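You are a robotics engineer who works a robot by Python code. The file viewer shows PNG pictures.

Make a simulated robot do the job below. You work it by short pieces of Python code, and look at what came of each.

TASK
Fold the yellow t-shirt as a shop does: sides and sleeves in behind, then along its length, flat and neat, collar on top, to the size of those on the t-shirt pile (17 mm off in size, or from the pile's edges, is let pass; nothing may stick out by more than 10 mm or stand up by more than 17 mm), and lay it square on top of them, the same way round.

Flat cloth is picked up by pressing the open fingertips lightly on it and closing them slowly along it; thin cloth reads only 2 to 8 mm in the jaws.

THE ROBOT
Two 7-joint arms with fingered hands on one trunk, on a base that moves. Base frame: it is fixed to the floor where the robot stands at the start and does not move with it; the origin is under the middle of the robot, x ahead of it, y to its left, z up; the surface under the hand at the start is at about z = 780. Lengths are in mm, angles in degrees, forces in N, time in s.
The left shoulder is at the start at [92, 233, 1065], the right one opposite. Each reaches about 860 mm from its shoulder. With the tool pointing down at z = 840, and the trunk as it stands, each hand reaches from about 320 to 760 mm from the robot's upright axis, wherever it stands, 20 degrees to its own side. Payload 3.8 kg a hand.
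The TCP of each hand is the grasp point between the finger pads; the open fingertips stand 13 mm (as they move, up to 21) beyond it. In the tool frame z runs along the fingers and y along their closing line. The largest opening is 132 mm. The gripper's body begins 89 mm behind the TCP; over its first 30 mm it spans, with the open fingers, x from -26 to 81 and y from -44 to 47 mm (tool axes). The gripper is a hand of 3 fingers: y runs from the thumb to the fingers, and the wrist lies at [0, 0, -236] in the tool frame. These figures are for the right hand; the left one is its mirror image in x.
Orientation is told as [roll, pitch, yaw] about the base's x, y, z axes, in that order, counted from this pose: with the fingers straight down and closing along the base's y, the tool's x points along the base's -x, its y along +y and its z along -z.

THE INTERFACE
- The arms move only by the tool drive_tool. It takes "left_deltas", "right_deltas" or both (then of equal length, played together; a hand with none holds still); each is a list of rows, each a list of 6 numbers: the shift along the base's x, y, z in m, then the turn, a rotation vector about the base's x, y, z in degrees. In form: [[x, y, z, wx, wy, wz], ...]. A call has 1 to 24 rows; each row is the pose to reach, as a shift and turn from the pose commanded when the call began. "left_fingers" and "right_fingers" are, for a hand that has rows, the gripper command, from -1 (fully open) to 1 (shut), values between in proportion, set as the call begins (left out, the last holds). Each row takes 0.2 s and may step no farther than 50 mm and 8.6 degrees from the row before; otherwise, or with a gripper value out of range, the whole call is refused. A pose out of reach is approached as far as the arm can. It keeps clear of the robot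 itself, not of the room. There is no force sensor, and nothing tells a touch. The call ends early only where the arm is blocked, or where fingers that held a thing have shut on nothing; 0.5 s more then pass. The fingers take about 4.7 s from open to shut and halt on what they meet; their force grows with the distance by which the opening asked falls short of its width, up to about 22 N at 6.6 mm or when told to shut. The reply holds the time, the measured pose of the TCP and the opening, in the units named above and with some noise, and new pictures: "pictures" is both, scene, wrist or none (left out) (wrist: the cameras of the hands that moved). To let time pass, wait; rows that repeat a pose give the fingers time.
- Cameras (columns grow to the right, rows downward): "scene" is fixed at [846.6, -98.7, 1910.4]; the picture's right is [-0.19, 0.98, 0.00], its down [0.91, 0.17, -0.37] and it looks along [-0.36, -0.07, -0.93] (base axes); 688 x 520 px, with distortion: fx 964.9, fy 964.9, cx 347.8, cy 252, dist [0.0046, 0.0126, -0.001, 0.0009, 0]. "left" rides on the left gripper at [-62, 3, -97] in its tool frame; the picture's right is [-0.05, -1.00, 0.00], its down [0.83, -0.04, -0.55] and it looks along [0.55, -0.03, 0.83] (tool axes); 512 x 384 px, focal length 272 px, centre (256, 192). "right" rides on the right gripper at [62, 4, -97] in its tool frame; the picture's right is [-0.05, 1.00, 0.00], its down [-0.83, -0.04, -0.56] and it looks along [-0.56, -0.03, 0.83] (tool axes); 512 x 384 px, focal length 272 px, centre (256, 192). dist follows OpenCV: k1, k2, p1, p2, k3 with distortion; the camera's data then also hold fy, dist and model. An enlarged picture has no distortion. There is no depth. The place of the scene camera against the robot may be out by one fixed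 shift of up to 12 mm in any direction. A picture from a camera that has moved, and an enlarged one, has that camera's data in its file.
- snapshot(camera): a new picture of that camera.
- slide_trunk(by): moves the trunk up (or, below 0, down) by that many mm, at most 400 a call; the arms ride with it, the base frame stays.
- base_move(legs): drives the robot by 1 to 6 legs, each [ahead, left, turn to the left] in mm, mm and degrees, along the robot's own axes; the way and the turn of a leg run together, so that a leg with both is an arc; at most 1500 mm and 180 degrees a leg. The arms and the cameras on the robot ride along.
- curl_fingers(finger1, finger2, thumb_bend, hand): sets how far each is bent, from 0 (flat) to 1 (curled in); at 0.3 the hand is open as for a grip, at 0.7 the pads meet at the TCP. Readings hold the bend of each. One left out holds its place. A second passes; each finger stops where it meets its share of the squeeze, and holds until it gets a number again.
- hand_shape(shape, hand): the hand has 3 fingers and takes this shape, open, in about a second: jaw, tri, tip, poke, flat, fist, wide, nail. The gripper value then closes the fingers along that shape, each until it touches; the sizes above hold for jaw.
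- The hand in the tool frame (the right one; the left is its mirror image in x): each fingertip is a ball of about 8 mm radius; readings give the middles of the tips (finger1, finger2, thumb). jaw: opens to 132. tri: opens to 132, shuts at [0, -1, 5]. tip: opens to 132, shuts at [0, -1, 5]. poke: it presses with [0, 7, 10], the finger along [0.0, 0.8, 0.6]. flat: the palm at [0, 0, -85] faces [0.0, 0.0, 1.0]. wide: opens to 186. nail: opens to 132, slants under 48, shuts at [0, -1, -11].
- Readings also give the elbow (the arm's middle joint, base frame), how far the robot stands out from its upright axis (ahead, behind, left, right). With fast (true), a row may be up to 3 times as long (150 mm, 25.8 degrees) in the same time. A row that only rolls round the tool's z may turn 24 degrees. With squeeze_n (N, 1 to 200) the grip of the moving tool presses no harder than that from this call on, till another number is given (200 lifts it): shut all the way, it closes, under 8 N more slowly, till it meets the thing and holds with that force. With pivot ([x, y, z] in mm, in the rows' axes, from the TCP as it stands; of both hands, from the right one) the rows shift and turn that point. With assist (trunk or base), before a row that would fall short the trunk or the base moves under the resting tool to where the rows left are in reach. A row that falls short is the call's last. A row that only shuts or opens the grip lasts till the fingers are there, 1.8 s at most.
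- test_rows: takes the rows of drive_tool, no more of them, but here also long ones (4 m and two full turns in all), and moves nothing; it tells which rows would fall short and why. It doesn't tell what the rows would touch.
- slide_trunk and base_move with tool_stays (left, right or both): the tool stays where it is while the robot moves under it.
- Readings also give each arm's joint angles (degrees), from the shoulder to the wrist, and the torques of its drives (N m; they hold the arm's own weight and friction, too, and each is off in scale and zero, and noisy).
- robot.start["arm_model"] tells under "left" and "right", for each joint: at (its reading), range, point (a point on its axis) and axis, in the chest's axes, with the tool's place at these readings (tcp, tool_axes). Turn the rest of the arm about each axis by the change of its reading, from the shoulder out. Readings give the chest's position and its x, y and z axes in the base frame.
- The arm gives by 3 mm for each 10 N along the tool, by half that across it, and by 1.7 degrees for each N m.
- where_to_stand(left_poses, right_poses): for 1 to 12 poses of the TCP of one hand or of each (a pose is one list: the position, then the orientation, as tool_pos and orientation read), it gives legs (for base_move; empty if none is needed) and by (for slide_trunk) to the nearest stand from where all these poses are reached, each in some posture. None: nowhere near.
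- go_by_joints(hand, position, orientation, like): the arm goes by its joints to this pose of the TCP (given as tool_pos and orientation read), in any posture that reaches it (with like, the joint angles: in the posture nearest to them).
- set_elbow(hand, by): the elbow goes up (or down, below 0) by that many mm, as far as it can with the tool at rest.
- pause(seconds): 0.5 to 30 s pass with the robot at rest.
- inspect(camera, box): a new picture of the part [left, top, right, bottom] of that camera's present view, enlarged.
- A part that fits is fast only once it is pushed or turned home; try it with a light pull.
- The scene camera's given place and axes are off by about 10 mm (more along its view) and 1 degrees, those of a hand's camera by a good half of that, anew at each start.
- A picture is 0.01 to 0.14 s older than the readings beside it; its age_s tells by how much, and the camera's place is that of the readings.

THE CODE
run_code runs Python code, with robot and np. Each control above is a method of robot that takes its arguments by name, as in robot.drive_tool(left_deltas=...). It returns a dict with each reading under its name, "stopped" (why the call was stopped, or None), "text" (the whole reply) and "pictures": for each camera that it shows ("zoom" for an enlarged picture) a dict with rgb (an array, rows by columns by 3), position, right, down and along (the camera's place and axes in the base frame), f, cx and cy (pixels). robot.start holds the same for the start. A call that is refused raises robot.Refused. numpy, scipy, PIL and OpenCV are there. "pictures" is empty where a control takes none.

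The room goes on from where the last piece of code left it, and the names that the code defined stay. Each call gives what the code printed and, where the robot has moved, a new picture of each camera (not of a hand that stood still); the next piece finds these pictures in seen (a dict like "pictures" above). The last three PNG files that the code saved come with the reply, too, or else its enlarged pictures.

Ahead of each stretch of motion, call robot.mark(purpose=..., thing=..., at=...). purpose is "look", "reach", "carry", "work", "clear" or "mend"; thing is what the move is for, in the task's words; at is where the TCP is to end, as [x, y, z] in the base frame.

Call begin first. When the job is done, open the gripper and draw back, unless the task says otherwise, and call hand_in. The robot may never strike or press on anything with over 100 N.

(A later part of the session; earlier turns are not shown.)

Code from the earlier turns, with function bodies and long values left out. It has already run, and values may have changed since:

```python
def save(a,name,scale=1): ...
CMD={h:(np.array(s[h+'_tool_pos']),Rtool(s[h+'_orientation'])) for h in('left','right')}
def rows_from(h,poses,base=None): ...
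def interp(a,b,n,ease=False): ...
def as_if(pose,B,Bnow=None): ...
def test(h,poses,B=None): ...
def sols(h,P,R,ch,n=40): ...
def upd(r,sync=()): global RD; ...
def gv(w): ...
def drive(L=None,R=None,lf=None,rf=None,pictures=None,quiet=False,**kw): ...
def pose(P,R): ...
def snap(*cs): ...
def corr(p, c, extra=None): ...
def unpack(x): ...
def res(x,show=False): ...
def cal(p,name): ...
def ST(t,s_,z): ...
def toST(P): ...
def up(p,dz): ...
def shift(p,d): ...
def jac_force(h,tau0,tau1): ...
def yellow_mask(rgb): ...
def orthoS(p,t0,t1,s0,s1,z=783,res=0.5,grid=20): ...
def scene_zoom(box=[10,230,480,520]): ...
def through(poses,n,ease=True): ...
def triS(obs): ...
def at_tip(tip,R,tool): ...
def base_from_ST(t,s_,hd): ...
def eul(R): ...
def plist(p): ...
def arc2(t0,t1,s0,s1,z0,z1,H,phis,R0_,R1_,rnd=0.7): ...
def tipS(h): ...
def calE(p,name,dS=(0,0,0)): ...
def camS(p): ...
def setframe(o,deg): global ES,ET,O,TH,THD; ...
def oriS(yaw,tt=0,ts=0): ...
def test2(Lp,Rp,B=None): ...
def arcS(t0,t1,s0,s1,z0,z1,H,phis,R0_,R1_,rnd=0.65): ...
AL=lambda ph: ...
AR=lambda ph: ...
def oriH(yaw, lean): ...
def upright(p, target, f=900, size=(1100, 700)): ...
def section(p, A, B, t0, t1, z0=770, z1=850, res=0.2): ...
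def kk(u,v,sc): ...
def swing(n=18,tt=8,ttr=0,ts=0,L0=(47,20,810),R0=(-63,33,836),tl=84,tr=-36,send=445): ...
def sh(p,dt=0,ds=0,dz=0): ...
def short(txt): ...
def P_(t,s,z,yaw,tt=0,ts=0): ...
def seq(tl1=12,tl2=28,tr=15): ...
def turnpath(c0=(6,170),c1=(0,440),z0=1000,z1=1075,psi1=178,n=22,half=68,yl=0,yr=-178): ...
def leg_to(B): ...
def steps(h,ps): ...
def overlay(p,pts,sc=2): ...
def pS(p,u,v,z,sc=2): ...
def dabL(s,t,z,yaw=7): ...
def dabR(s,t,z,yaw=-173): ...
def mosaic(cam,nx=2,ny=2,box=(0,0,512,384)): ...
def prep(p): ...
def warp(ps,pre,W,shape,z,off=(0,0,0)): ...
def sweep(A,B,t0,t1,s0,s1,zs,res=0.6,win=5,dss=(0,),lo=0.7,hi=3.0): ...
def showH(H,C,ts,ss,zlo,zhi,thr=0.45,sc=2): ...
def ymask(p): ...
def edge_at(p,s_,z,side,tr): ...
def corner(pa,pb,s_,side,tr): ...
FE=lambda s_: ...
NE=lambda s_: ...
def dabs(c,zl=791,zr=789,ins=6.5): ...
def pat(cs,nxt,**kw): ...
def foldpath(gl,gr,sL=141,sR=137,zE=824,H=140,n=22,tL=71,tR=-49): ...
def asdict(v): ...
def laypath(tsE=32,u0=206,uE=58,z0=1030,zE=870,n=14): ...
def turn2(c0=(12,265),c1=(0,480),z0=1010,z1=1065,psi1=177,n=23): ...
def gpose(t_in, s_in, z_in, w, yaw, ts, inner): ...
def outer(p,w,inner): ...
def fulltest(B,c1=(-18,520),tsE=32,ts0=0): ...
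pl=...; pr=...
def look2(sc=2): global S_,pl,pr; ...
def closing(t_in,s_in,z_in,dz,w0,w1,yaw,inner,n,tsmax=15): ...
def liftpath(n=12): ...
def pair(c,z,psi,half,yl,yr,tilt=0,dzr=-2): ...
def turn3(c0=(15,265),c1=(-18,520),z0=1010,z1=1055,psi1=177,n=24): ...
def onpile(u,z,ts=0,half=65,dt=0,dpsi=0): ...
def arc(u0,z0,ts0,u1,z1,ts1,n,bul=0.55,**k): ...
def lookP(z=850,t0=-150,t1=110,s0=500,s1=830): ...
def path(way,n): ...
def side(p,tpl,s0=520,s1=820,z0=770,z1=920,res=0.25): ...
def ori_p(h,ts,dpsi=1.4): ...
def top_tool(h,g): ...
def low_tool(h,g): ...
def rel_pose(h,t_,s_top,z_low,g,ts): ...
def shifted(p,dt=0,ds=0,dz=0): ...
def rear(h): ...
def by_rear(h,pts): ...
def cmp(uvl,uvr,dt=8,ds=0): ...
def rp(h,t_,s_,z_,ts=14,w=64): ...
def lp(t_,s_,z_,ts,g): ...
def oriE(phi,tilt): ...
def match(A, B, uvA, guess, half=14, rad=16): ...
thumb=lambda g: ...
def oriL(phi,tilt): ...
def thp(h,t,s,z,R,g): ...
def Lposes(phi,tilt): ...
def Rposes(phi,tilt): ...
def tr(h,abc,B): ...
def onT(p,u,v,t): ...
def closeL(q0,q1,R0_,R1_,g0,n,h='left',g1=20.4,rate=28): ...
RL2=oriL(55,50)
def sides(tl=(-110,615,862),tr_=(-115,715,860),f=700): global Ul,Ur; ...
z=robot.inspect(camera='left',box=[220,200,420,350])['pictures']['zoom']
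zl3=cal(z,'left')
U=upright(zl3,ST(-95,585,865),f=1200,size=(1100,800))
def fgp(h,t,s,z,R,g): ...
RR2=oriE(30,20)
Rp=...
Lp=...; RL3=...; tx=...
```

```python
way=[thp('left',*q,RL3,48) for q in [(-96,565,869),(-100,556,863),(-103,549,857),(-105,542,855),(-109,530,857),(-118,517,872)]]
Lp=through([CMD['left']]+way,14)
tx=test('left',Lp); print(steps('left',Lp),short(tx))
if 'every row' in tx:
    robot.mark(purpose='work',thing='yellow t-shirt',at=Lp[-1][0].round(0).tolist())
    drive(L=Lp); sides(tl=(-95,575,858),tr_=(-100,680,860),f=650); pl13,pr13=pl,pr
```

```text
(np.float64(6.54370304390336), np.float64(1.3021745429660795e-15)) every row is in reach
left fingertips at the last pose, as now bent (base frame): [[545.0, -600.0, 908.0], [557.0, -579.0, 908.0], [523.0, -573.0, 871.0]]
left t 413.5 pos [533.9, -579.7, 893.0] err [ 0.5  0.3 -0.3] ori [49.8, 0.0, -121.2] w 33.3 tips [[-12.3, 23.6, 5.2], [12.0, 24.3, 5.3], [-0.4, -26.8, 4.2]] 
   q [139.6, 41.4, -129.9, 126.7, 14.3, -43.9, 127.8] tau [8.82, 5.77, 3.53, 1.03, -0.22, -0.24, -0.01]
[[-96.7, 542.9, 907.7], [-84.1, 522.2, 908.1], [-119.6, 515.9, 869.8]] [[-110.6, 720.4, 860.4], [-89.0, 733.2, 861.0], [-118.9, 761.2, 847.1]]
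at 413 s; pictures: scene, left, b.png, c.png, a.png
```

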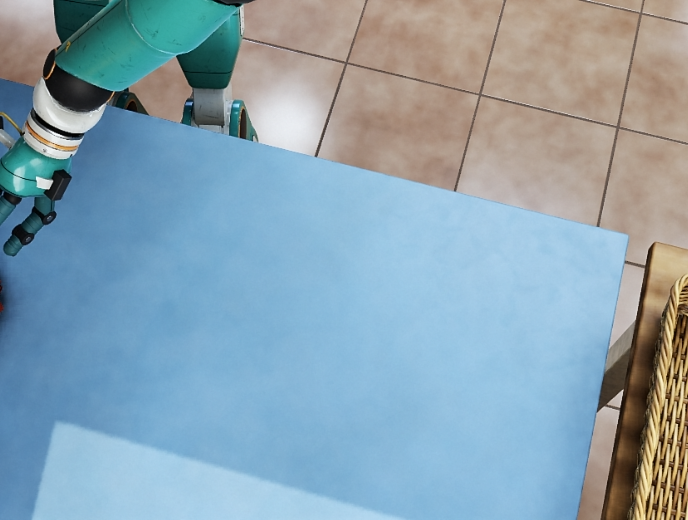

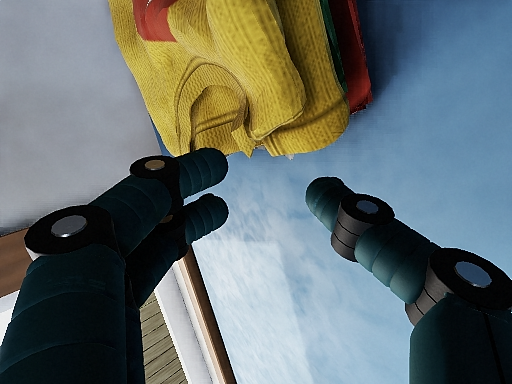

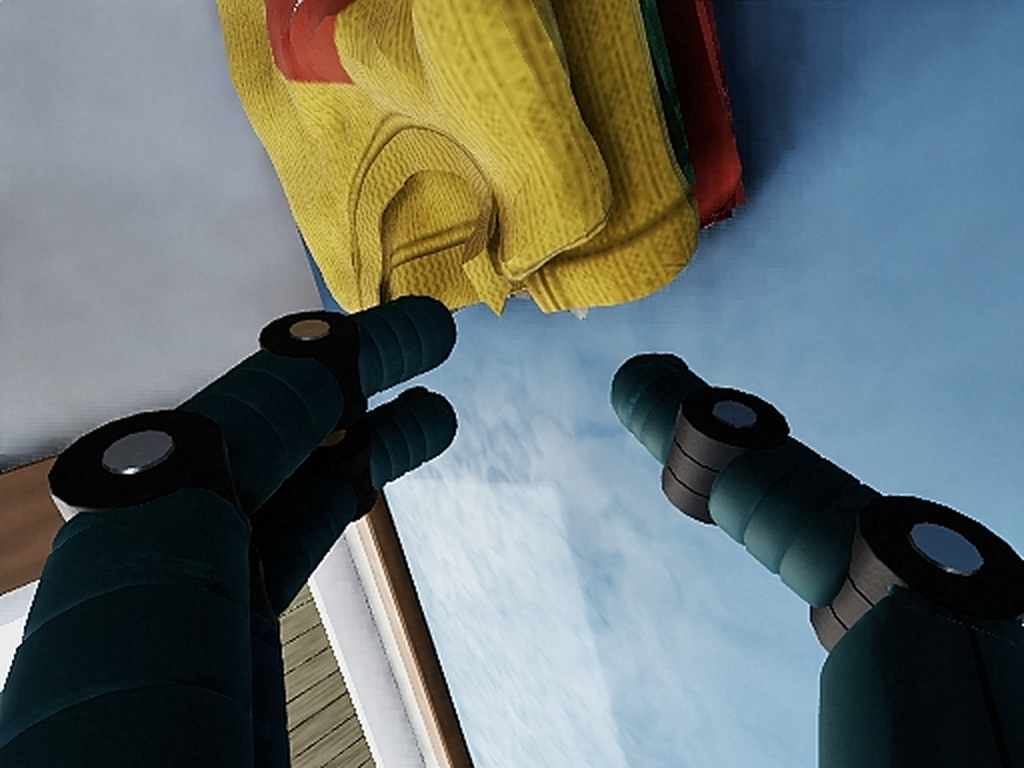

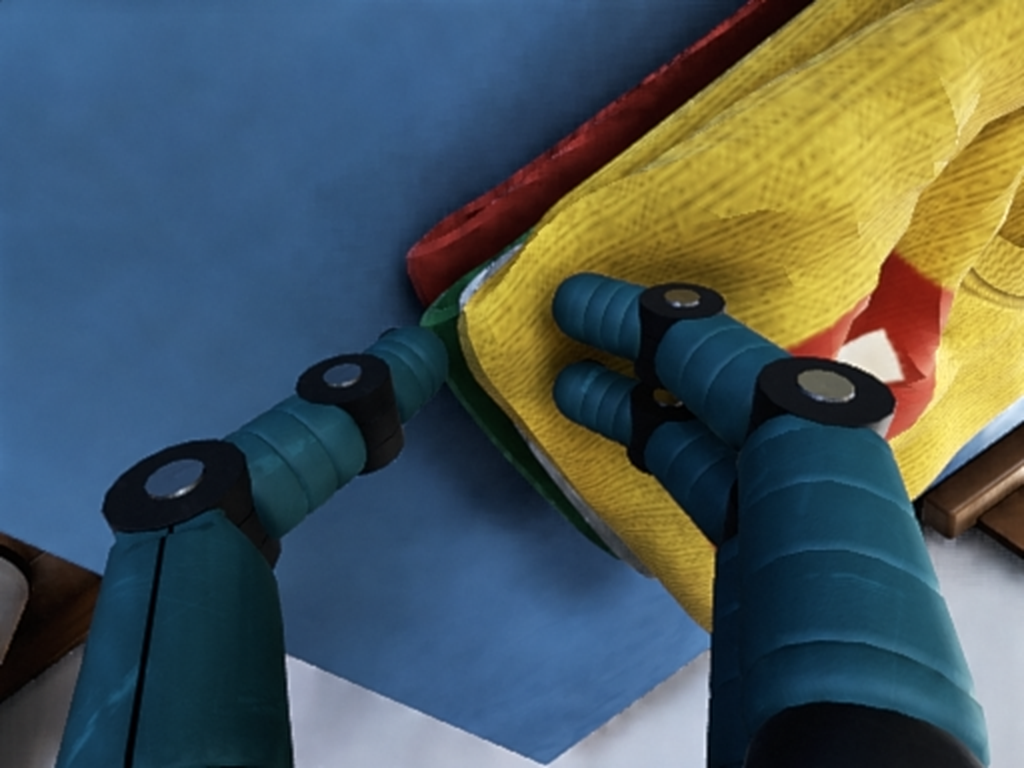

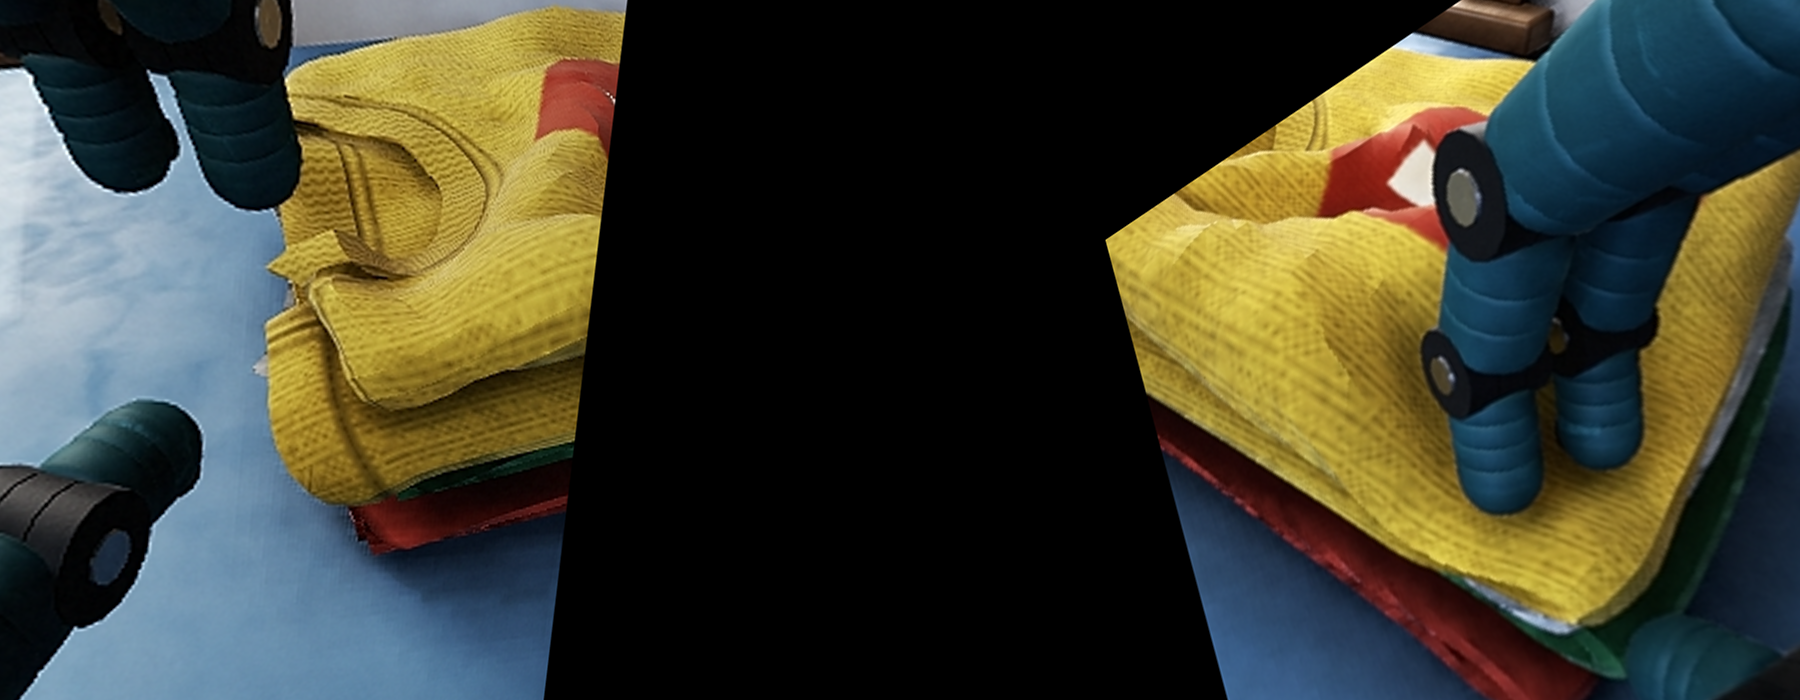

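```python
z=robot.inspect(camera='left',box=[150,0,390,180])['pictures']['zoom']; zl13=cal(z,'left')
save(np.hstack([orthoS(zl13,-145,70,520,660,z=848,res=0.25),orthoS(zl13,-145,70,520,660,z=864,res=0.25)]),'a.png')
print(np.r_[toST(pl['position']),pl['position'][2]].round(0))
```

```text
[-196.  545.  959.]
at 413 s; pictures: a.png
```

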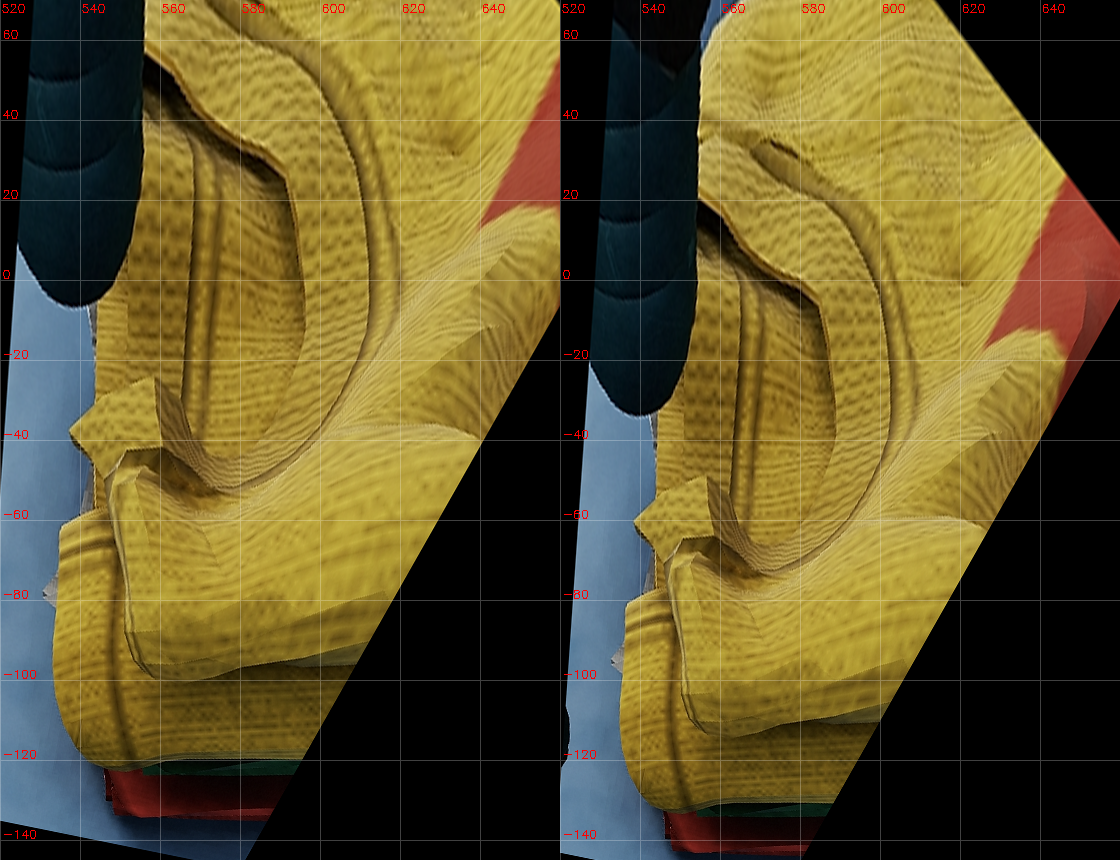

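```python
tL=P_(-105,575,965,180); tR=P_(-105,735,965,0)
Lp=through([CMD['left'],pose(ST(-125,530,935),oriL(40,38)),tL],14); Rp=through([CMD['right'],up(CMD['right'],25),tR],14)
tx=test2(Lp,Rp); print(steps('left',Lp),steps('right',Rp),tx)
if 'every row' in tx and steps('left',Lp)[1]<8.6:
    robot.mark(purpose='reach',thing='yellow t-shirt',at=tL[0].round(0).tolist())
    drive(L=Lp,R=Rp,lf=gv(90),rf=gv(90))
    lookP(862,-150,110,510,800); plA,prA=pl,pr
    ML1=mosaic('left',2,2,(60,60,400,320)); MR1=mosaic('right',2,2,(150,60,490,320))
```

```text
(np.float64(10.150613872360918), np.float64(7.247290458820071)) (np.float64(12.119284224954981), np.float64(3.5436477118112597)) every row is in reach
left t 416.7 pos [535.9, -631.4, 964.5] err [ 0.8  0.7 -0.5] ori [-0.2, -0.1, 179.0] w 87.1 tips [[-11.8, 52.4, 4.9], [11.8, 53.4, 5.1], [0.8, -53.8, 3.4]] 
   q [154.5, 16.9, -133.6, 74.0, -22.4, 60.5, 132.9] tau [9.25, 9.78, 1.26, -2.46, -0.04, 0.1, 0.01]
right t 416.7 pos [532.1, -791.6, 964.6] err [ 0.1  0.5 -0.4] ori [0.1, 0.2, -1.1] w 88.9 tips [[11.9, 52.8, 5.0], [-12.1, 52.4, 6.2], [-0.7, -53.3, 4.9]] 
   q [90.7, 69.3, -47.9, 106.7, 94.3, -104.5, -25.3] tau [15.92, 7.72, 6.4, -1.1, 0.05, -0.01, -0.05]
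[[-115.9, 626.7, 959.4], [-92.3, 627.7, 959.2], [-103.5, 520.5, 961.3]] [[-116.8, 681.7, 959.7], [-92.8, 682.1, 958.4], [-104.2, 787.8, 959.6]]
cams [-168.  582. 1058.] [-171.  730. 1070.]
at 417 s; pictures: scene, right, left, b.png, c.png, a.png
```

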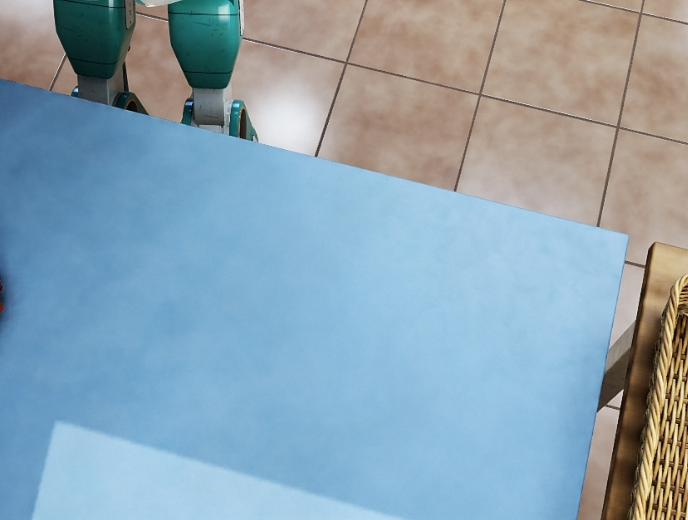

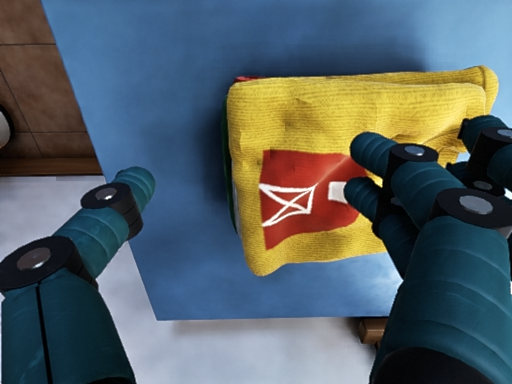

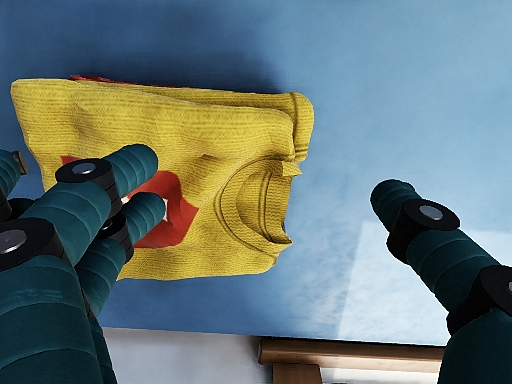

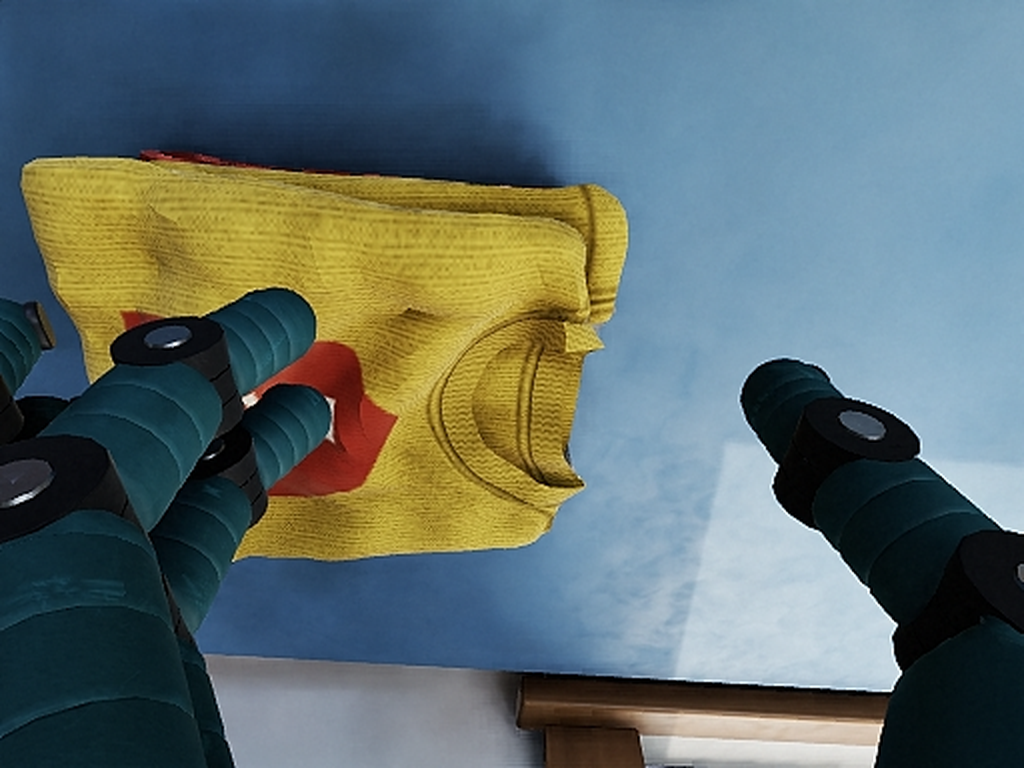

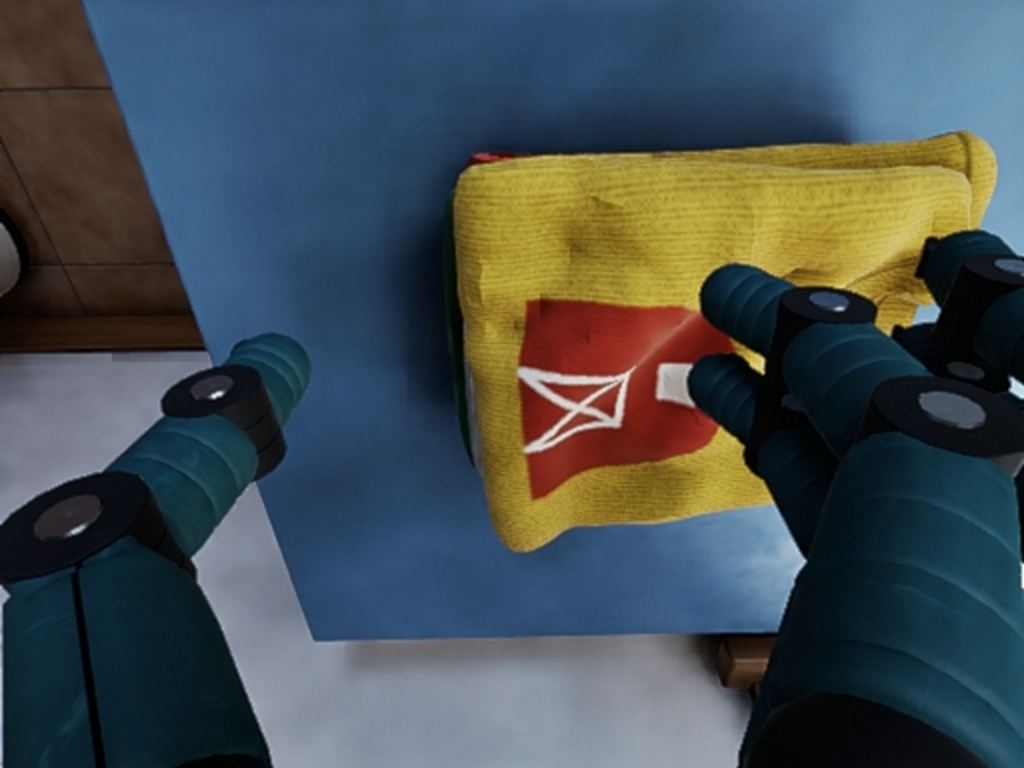

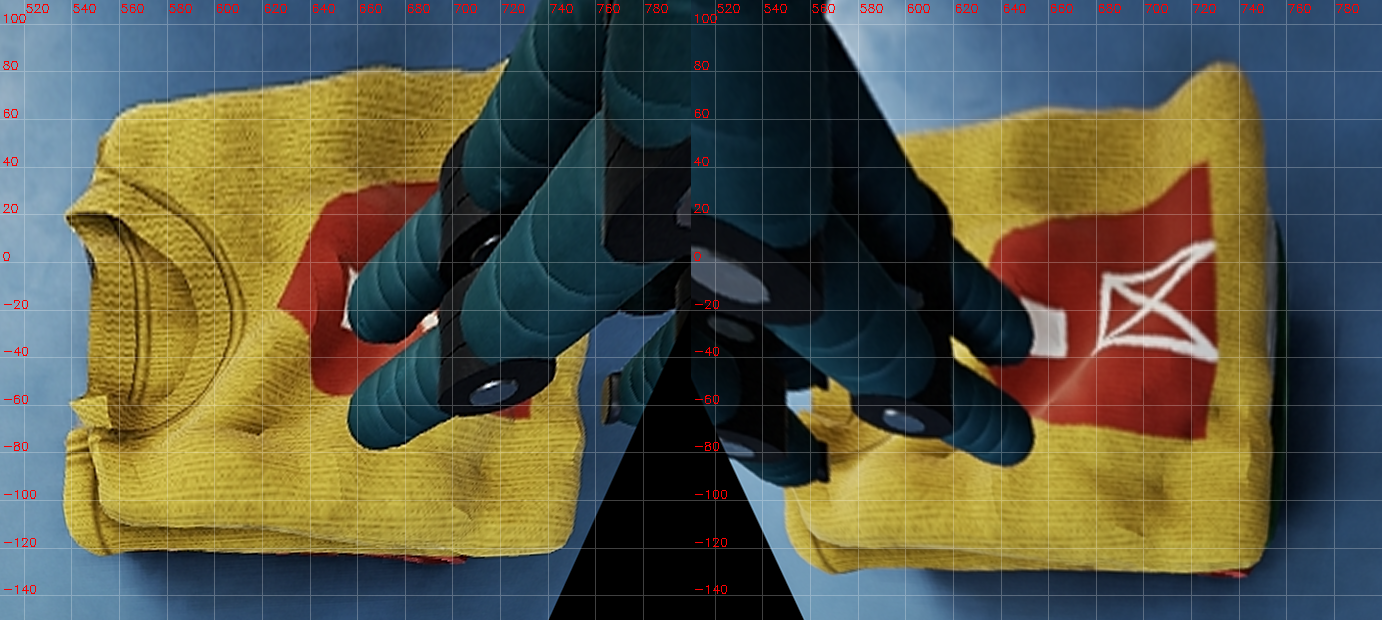

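```python
tL=sh(CMD['left'],70,0,0); tR=sh(CMD['right'],70,0,0)
Lp=interp(CMD['left'],tL,5,True); Rp=interp(CMD['right'],tR,5,True)
tx=test2(Lp,Rp); print(tx)
if 'every row' in tx:
    robot.mark(purpose='reach',thing='yellow t-shirt',at=tR[0].round(0).tolist())
    drive(L=Lp,R=Rp)
    look2(); plB,prB=pl,pr
    ML2=mosaic('left',2,2,(0,0,360,270)); MR2=mosaic('right',2,2,(170,0,512,260))
    zs=np.arange(838,900,1.0); ims=[]
    HH={}
    for nm,A,Bm in (('L',ML1,ML2),('R',MR1,MR2)):
        vol,ts_,ss_=sweep(A,Bm,-140,85,525,770,zs,res=0.7,win=4.5,dss=(-1,0,1))
        sc_=[vol[k].max(0).mean() for k in range(3)]; k=int(np.argmax(sc_)); print(nm,np.round(sc_,3))
        H=zs[vol[k].argmax(0)]; C=vol[k].max(0); HH[nm]=(H,C); ims.append(showH(H,C,ts_,ss_,845,890,thr=0.4,sc=2))
    save(np.hstack(ims),'a.png',1.25)
```

```text
every row is in reach
left t 418.1 pos [606.2, -632.7, 964.0] err [ 1.1  0.7 -1. ] ori [-0.1, -0.1, 179.1] w 87.1 tips [[-11.8, 52.4, 4.9], [11.8, 53.4, 5.1], [0.8, -53.8, 3.4]] 
   q [139.9, 13.3, -124.1, 47.3, -33.8, 75.7, 129.4] tau [11.52, 9.74, 1.81, -2.76, -0.03, 0.04, -0.04]
right t 418.1 pos [602.8, -792.6, 964.2] err [ 0.8  0.8 -0.8] ori [0.1, 0.4, -1.1] w 88.9 tips [[11.9, 52.8, 5.0], [-12.1, 52.4, 6.2], [-0.7, -53.3, 4.9]] 
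   q [96.6, 63.2, -54.6, 88.1, 90.7, -103.2, -37.1] tau [18.68, 8.73, 6.0, 0.08, 0.06, 0.04, 0.0]
[[-45.5, 626.7, 959.0], [-21.9, 627.6, 958.8], [-33.3, 520.4, 960.7]] [[-46.1, 681.4, 959.4], [-22.1, 681.8, 958.0], [-33.5, 787.5, 959.2]]
L [0.244 0.299 0.288]
R [0.251 0.285 0.253]
at 418 s; pictures: scene, right, left, b.png, c.png, a.png
```

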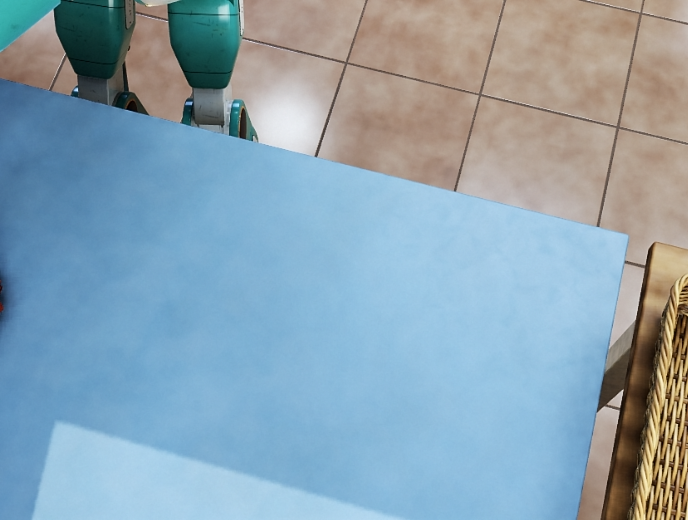

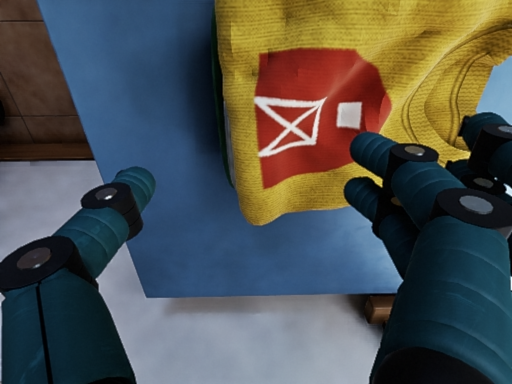

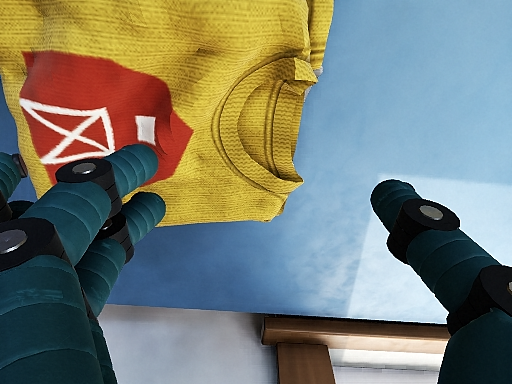

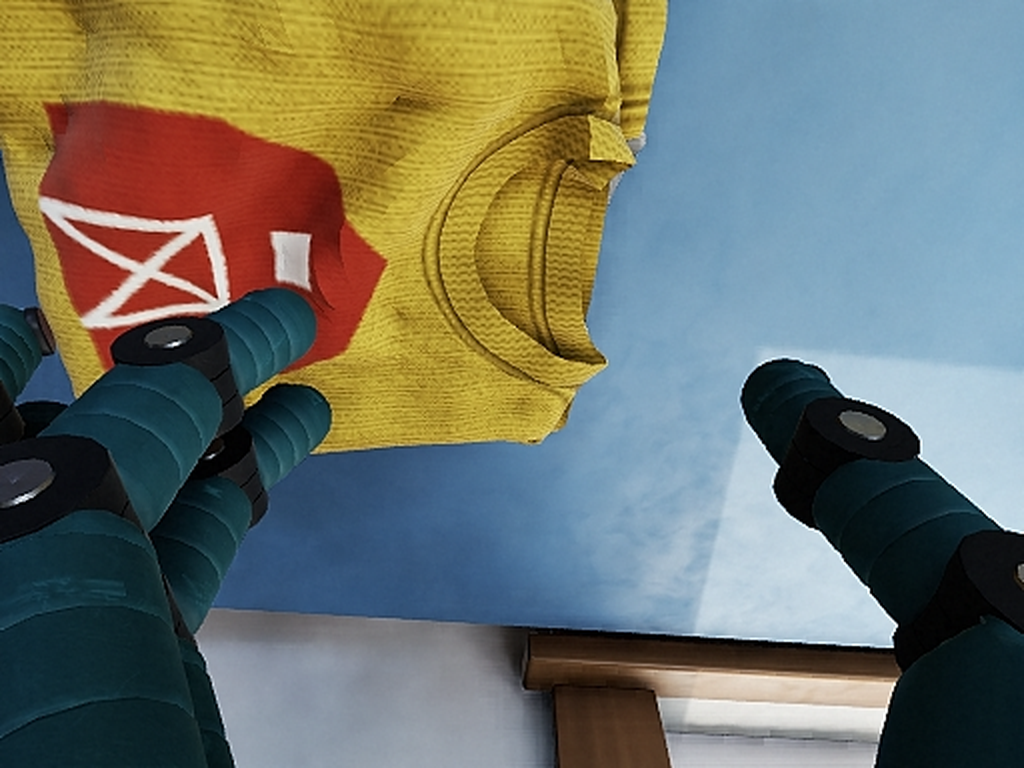

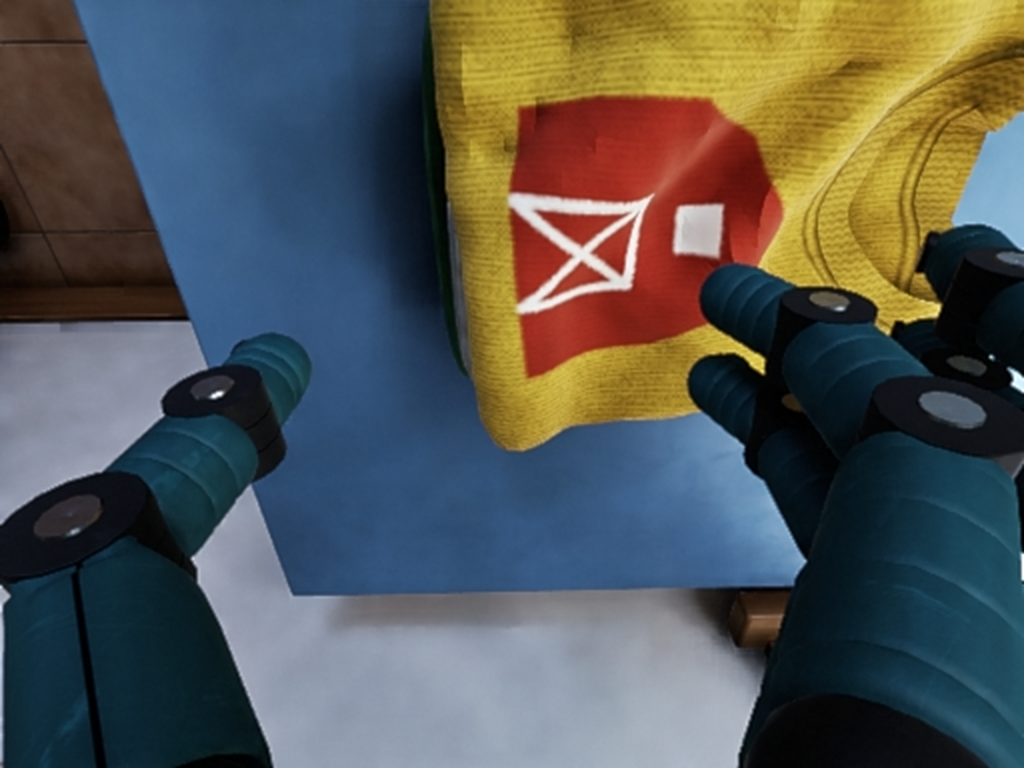

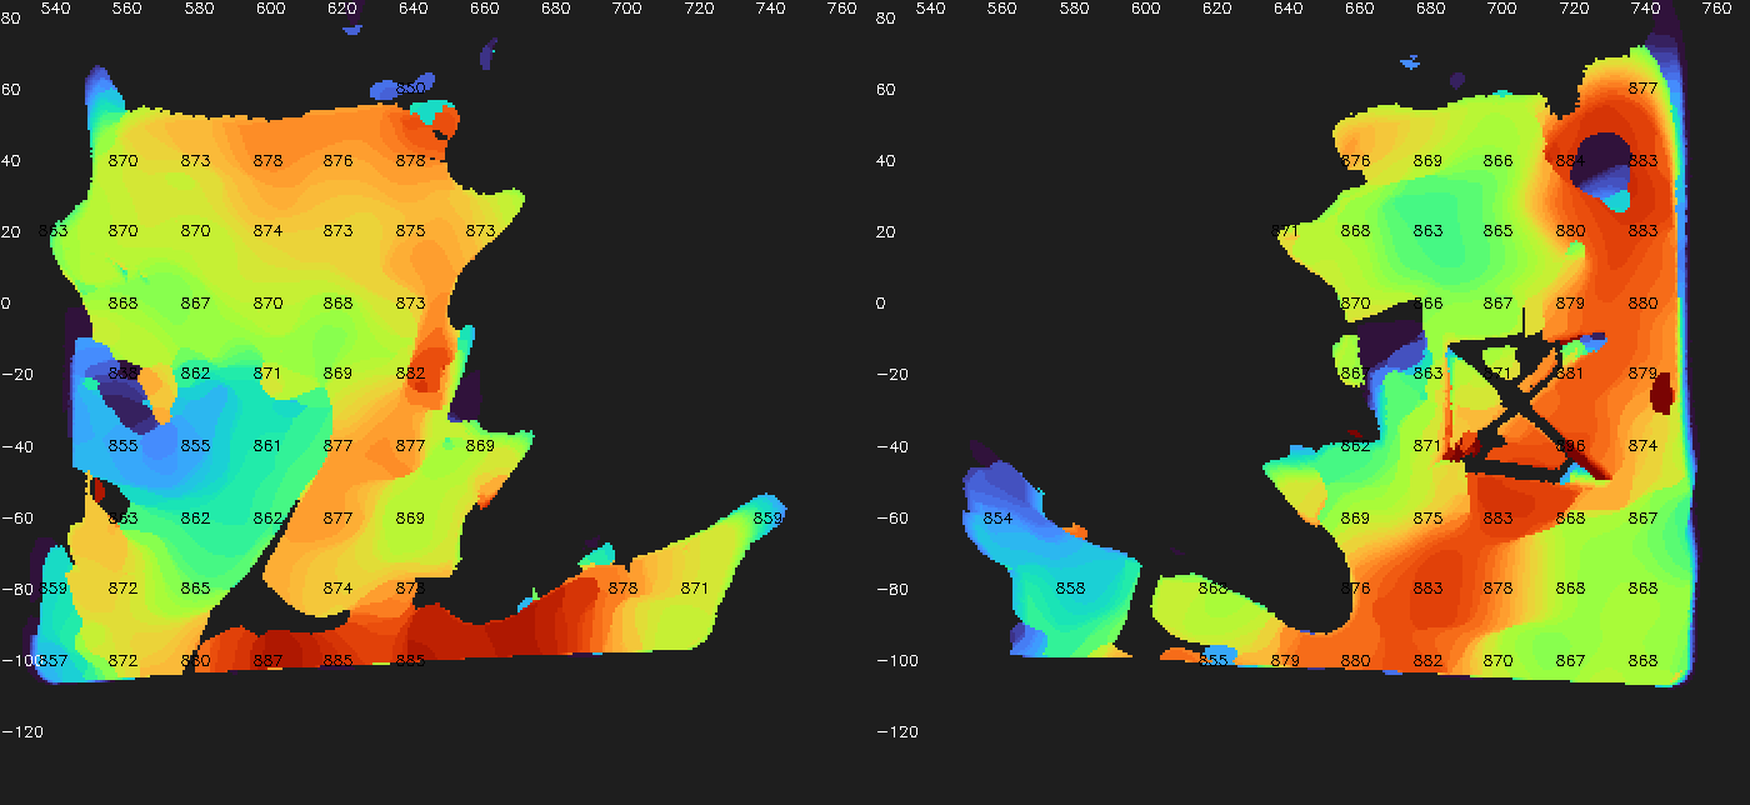

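```python
print('far corner silhouette',triS([(prA,*kk(524,551,2)),(prB,*kk(520,451,2))]),'table corner',triS([(prA,*kk(314,640,2)),(prB,*kk(293,596,2))]))
def tipz(t,s,z,yaw,tt=0,ts=0): return at_tip(ST(t,s,z),oriS(yaw,tt,ts),[0,0,4.7])
tL=tipz(-34,590,935,90); tR=tipz(44,733,900,0)
Lp=through([CMD['left'],tL],16); Rp=through([CMD['right'],tipz(30,733,935,0),tR],13)
Rp+= [tipz(44,733,z,0) for z in (886,874,865,859,857,857)]
Lp+=[Lp[-1]]*3
tx=test2(Lp,Rp); print(steps('left',Lp),steps('right',Rp),tx)
```

```text
far corner silhouette (array([ 64.2, 732.1, 877.7]), [[0.4, -0.0], [-0.4, 0.0]]) table corner (array([304.6, 936. , 774. ]), [[-0.0, 0.0], [0.0, -0.0]])
(np.float64(2.246722555707151), np.float64(6.870849609375009)) (np.float64(14.0), np.float64(7.587013319394445e-16)) every row is in reach
at 418 s; pictures: scene
```

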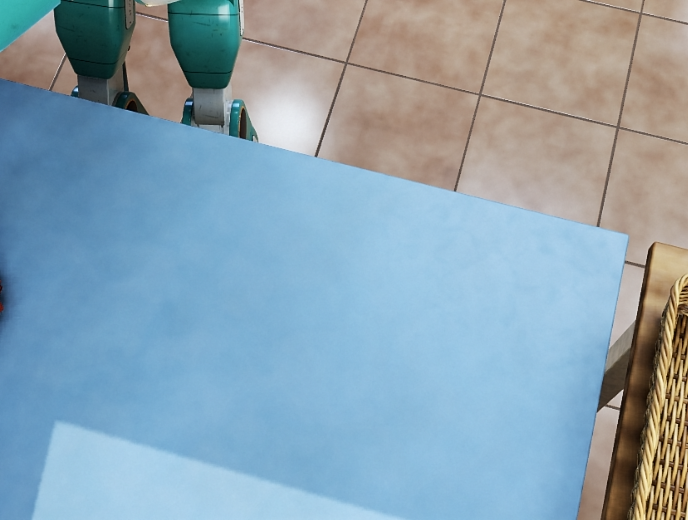

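```python
Rp=through([CMD['right'],tipz(30,733,940,0),tipz(43,733,903,0)],15)+[tipz(43,733,z,0) for z in (888,875,866,860,857,857)]
Lp=through([CMD['left'],tL],18); Lp+=[Lp[-1]]*3
tx=test2(Lp,Rp); print(tx)
if 'every row' in tx:
    robot.mark(purpose='work',thing='yellow t-shirt',at=Rp[-1][0].round(0).tolist())
    drive(L=Lp,R=Rp,lf=gv(113),rf=gv(8),squeeze_n=200)
    lookP(862,-150,110,510,800); plC,prC=pl,pr
```

```text
every row is in reach
left t 422.6 pos [606.1, -647.7, 938.9] err [ 0.3  0.8 -0.8] ori [0.0, -0.1, 89.0] w 112.1 tips [[-12.5, 65.2, 4.6], [11.5, 64.5, 4.7], [0.1, -66.0, 4.6]] 
   q [132.6, 12.7, -110.2, 44.6, -49.5, 78.6, 44.7] tau [11.54, 9.83, 2.84, -1.98, -0.02, 0.01, 0.0]
right t 422.6 pos [680.8, -792.7, 862.3] err [0.8 0.2 0.6] ori [0.0, 0.1, -1.1] w 9.1 tips [[11.4, 11.9, 5.8], [-12.4, 12.2, 5.9], [0.0, -12.9, 3.7]] 
   q [92.9, 50.4, -58.5, 63.5, 80.6, -93.4, -52.0] tau [19.08, 7.71, 4.46, 0.7, 0.18, 0.06, -0.03]
[[-98.9, 576.8, 934.3], [-98.2, 600.8, 934.2], [32.3, 589.2, 934.3]] [[32.4, 720.9, 856.5], [56.2, 720.6, 856.4], [43.8, 745.7, 858.6]]
cams [ -41.  525. 1033.] [-23. 728. 967.]
at 423 s; pictures: scene, right, left, b.png, c.png, a.png
```

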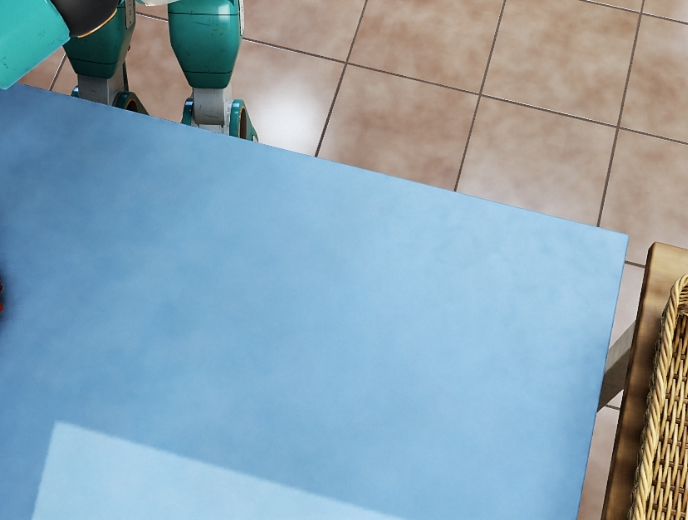

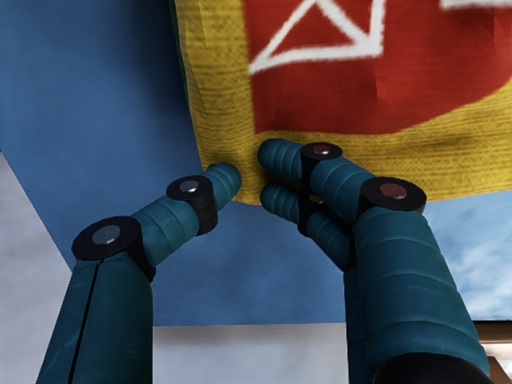

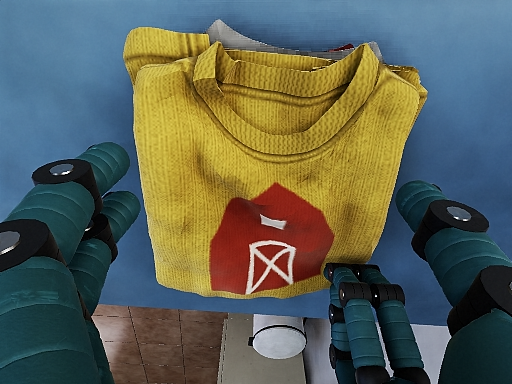

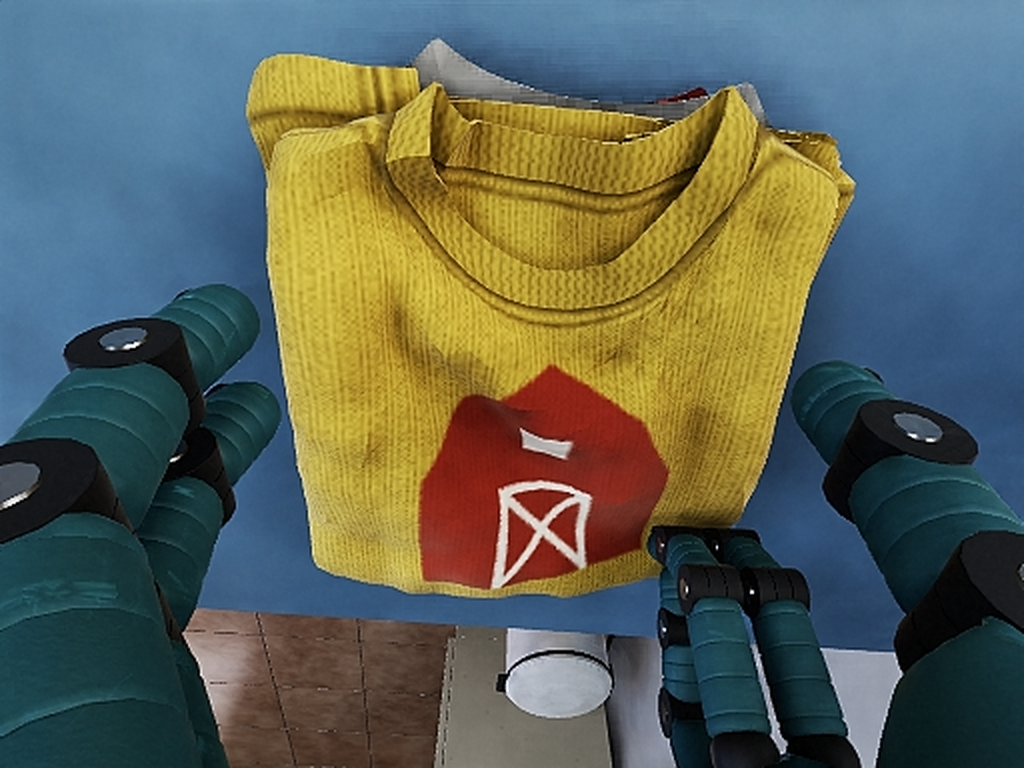

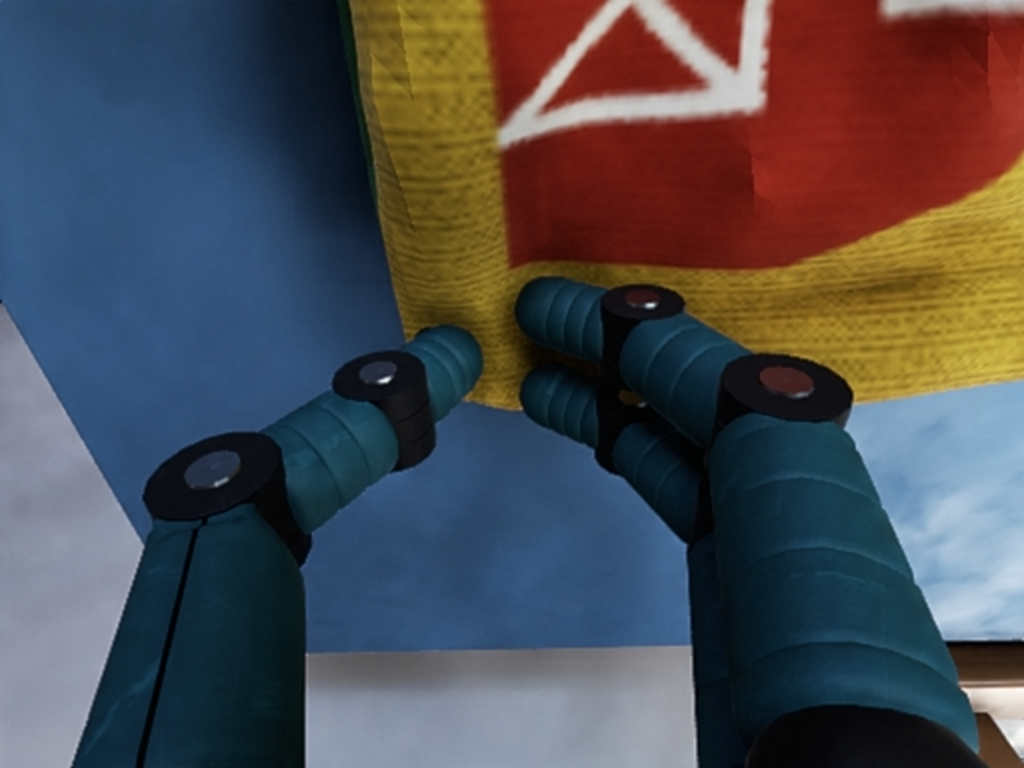

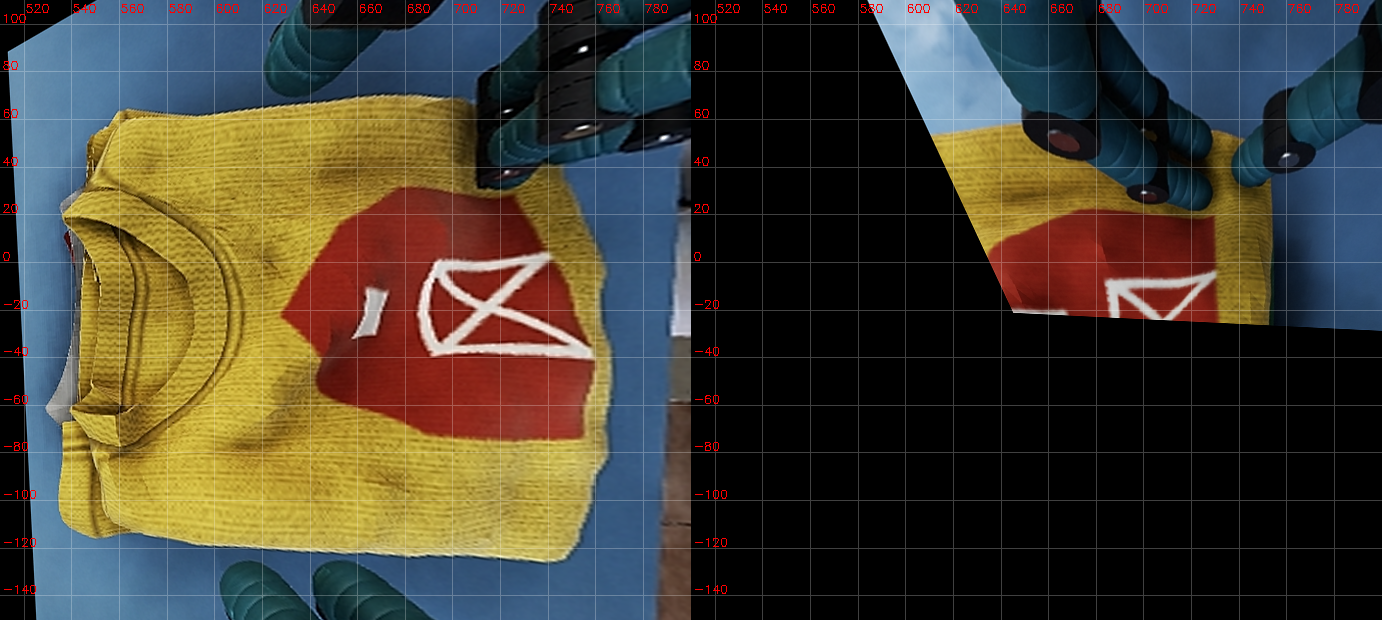

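```python
Lp=[tipz(-36,592,z,90) for z in (922,905,890,878,869,863,860)]
tx=test('left',Lp+[tipz(-28,592,860,90)]); print(short(tx))
if 'every row' in tx:
    robot.mark(purpose='work',thing='yellow t-shirt',at=Lp[-1][0].round(0).tolist())
    drive(L=Lp)
    drive(L=[tipz(-36+d,592,860,90) for d in (2.2,5,7.5,8)],lf=gv(129))
    lookP(860,-150,110,510,800); plD,prD=pl,pr
```

```text
every row is in reach
left fingertips at the last pose, as now bent (base frame): [[548.0, -637.0, 859.0], [548.0, -661.0, 859.0], [679.0, -652.0, 860.0]]
left t 424.4 pos [604.1, -649.8, 866.5] err [0.4 0.6 1.8] ori [-0.1, -0.1, 89.0] w 112.3 tips [[-12.5, 65.2, 4.6], [11.6, 65.3, 4.5], [0.1, -66.0, 4.6]] 
   q [126.6, 10.4, -112.0, 45.7, -52.4, 71.9, 46.4] tau [9.67, 7.07, 2.63, -0.64, 0.07, 0.09, -0.04]
left t 425.7 pos [611.5, -650.3, 865.7] err [-0.2  0.3  1. ] ori [0.0, -0.1, 89.1] w 130.3 tips [[-12.3, 76.0, 5.0], [12.4, 76.5, 3.7], [-0.3, -75.5, 3.0]] 
   q [125.5, 8.8, -111.8, 41.1, -52.3, 73.6, 44.1] tau [10.44, 7.61, 1.63, -1.27, -0.16, -0.03, -0.01]
[[-104.3, 579.7, 860.7], [-104.7, 604.4, 862.0], [47.3, 591.2, 862.7]] [[31.3, 721.0, 857.5], [56.0, 720.7, 856.7], [43.7, 746.1, 858.9]]
cams [-36. 528. 959.] [-23. 728. 968.]
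at 426 s; pictures: scene, left, b.png, c.png, a.png
```

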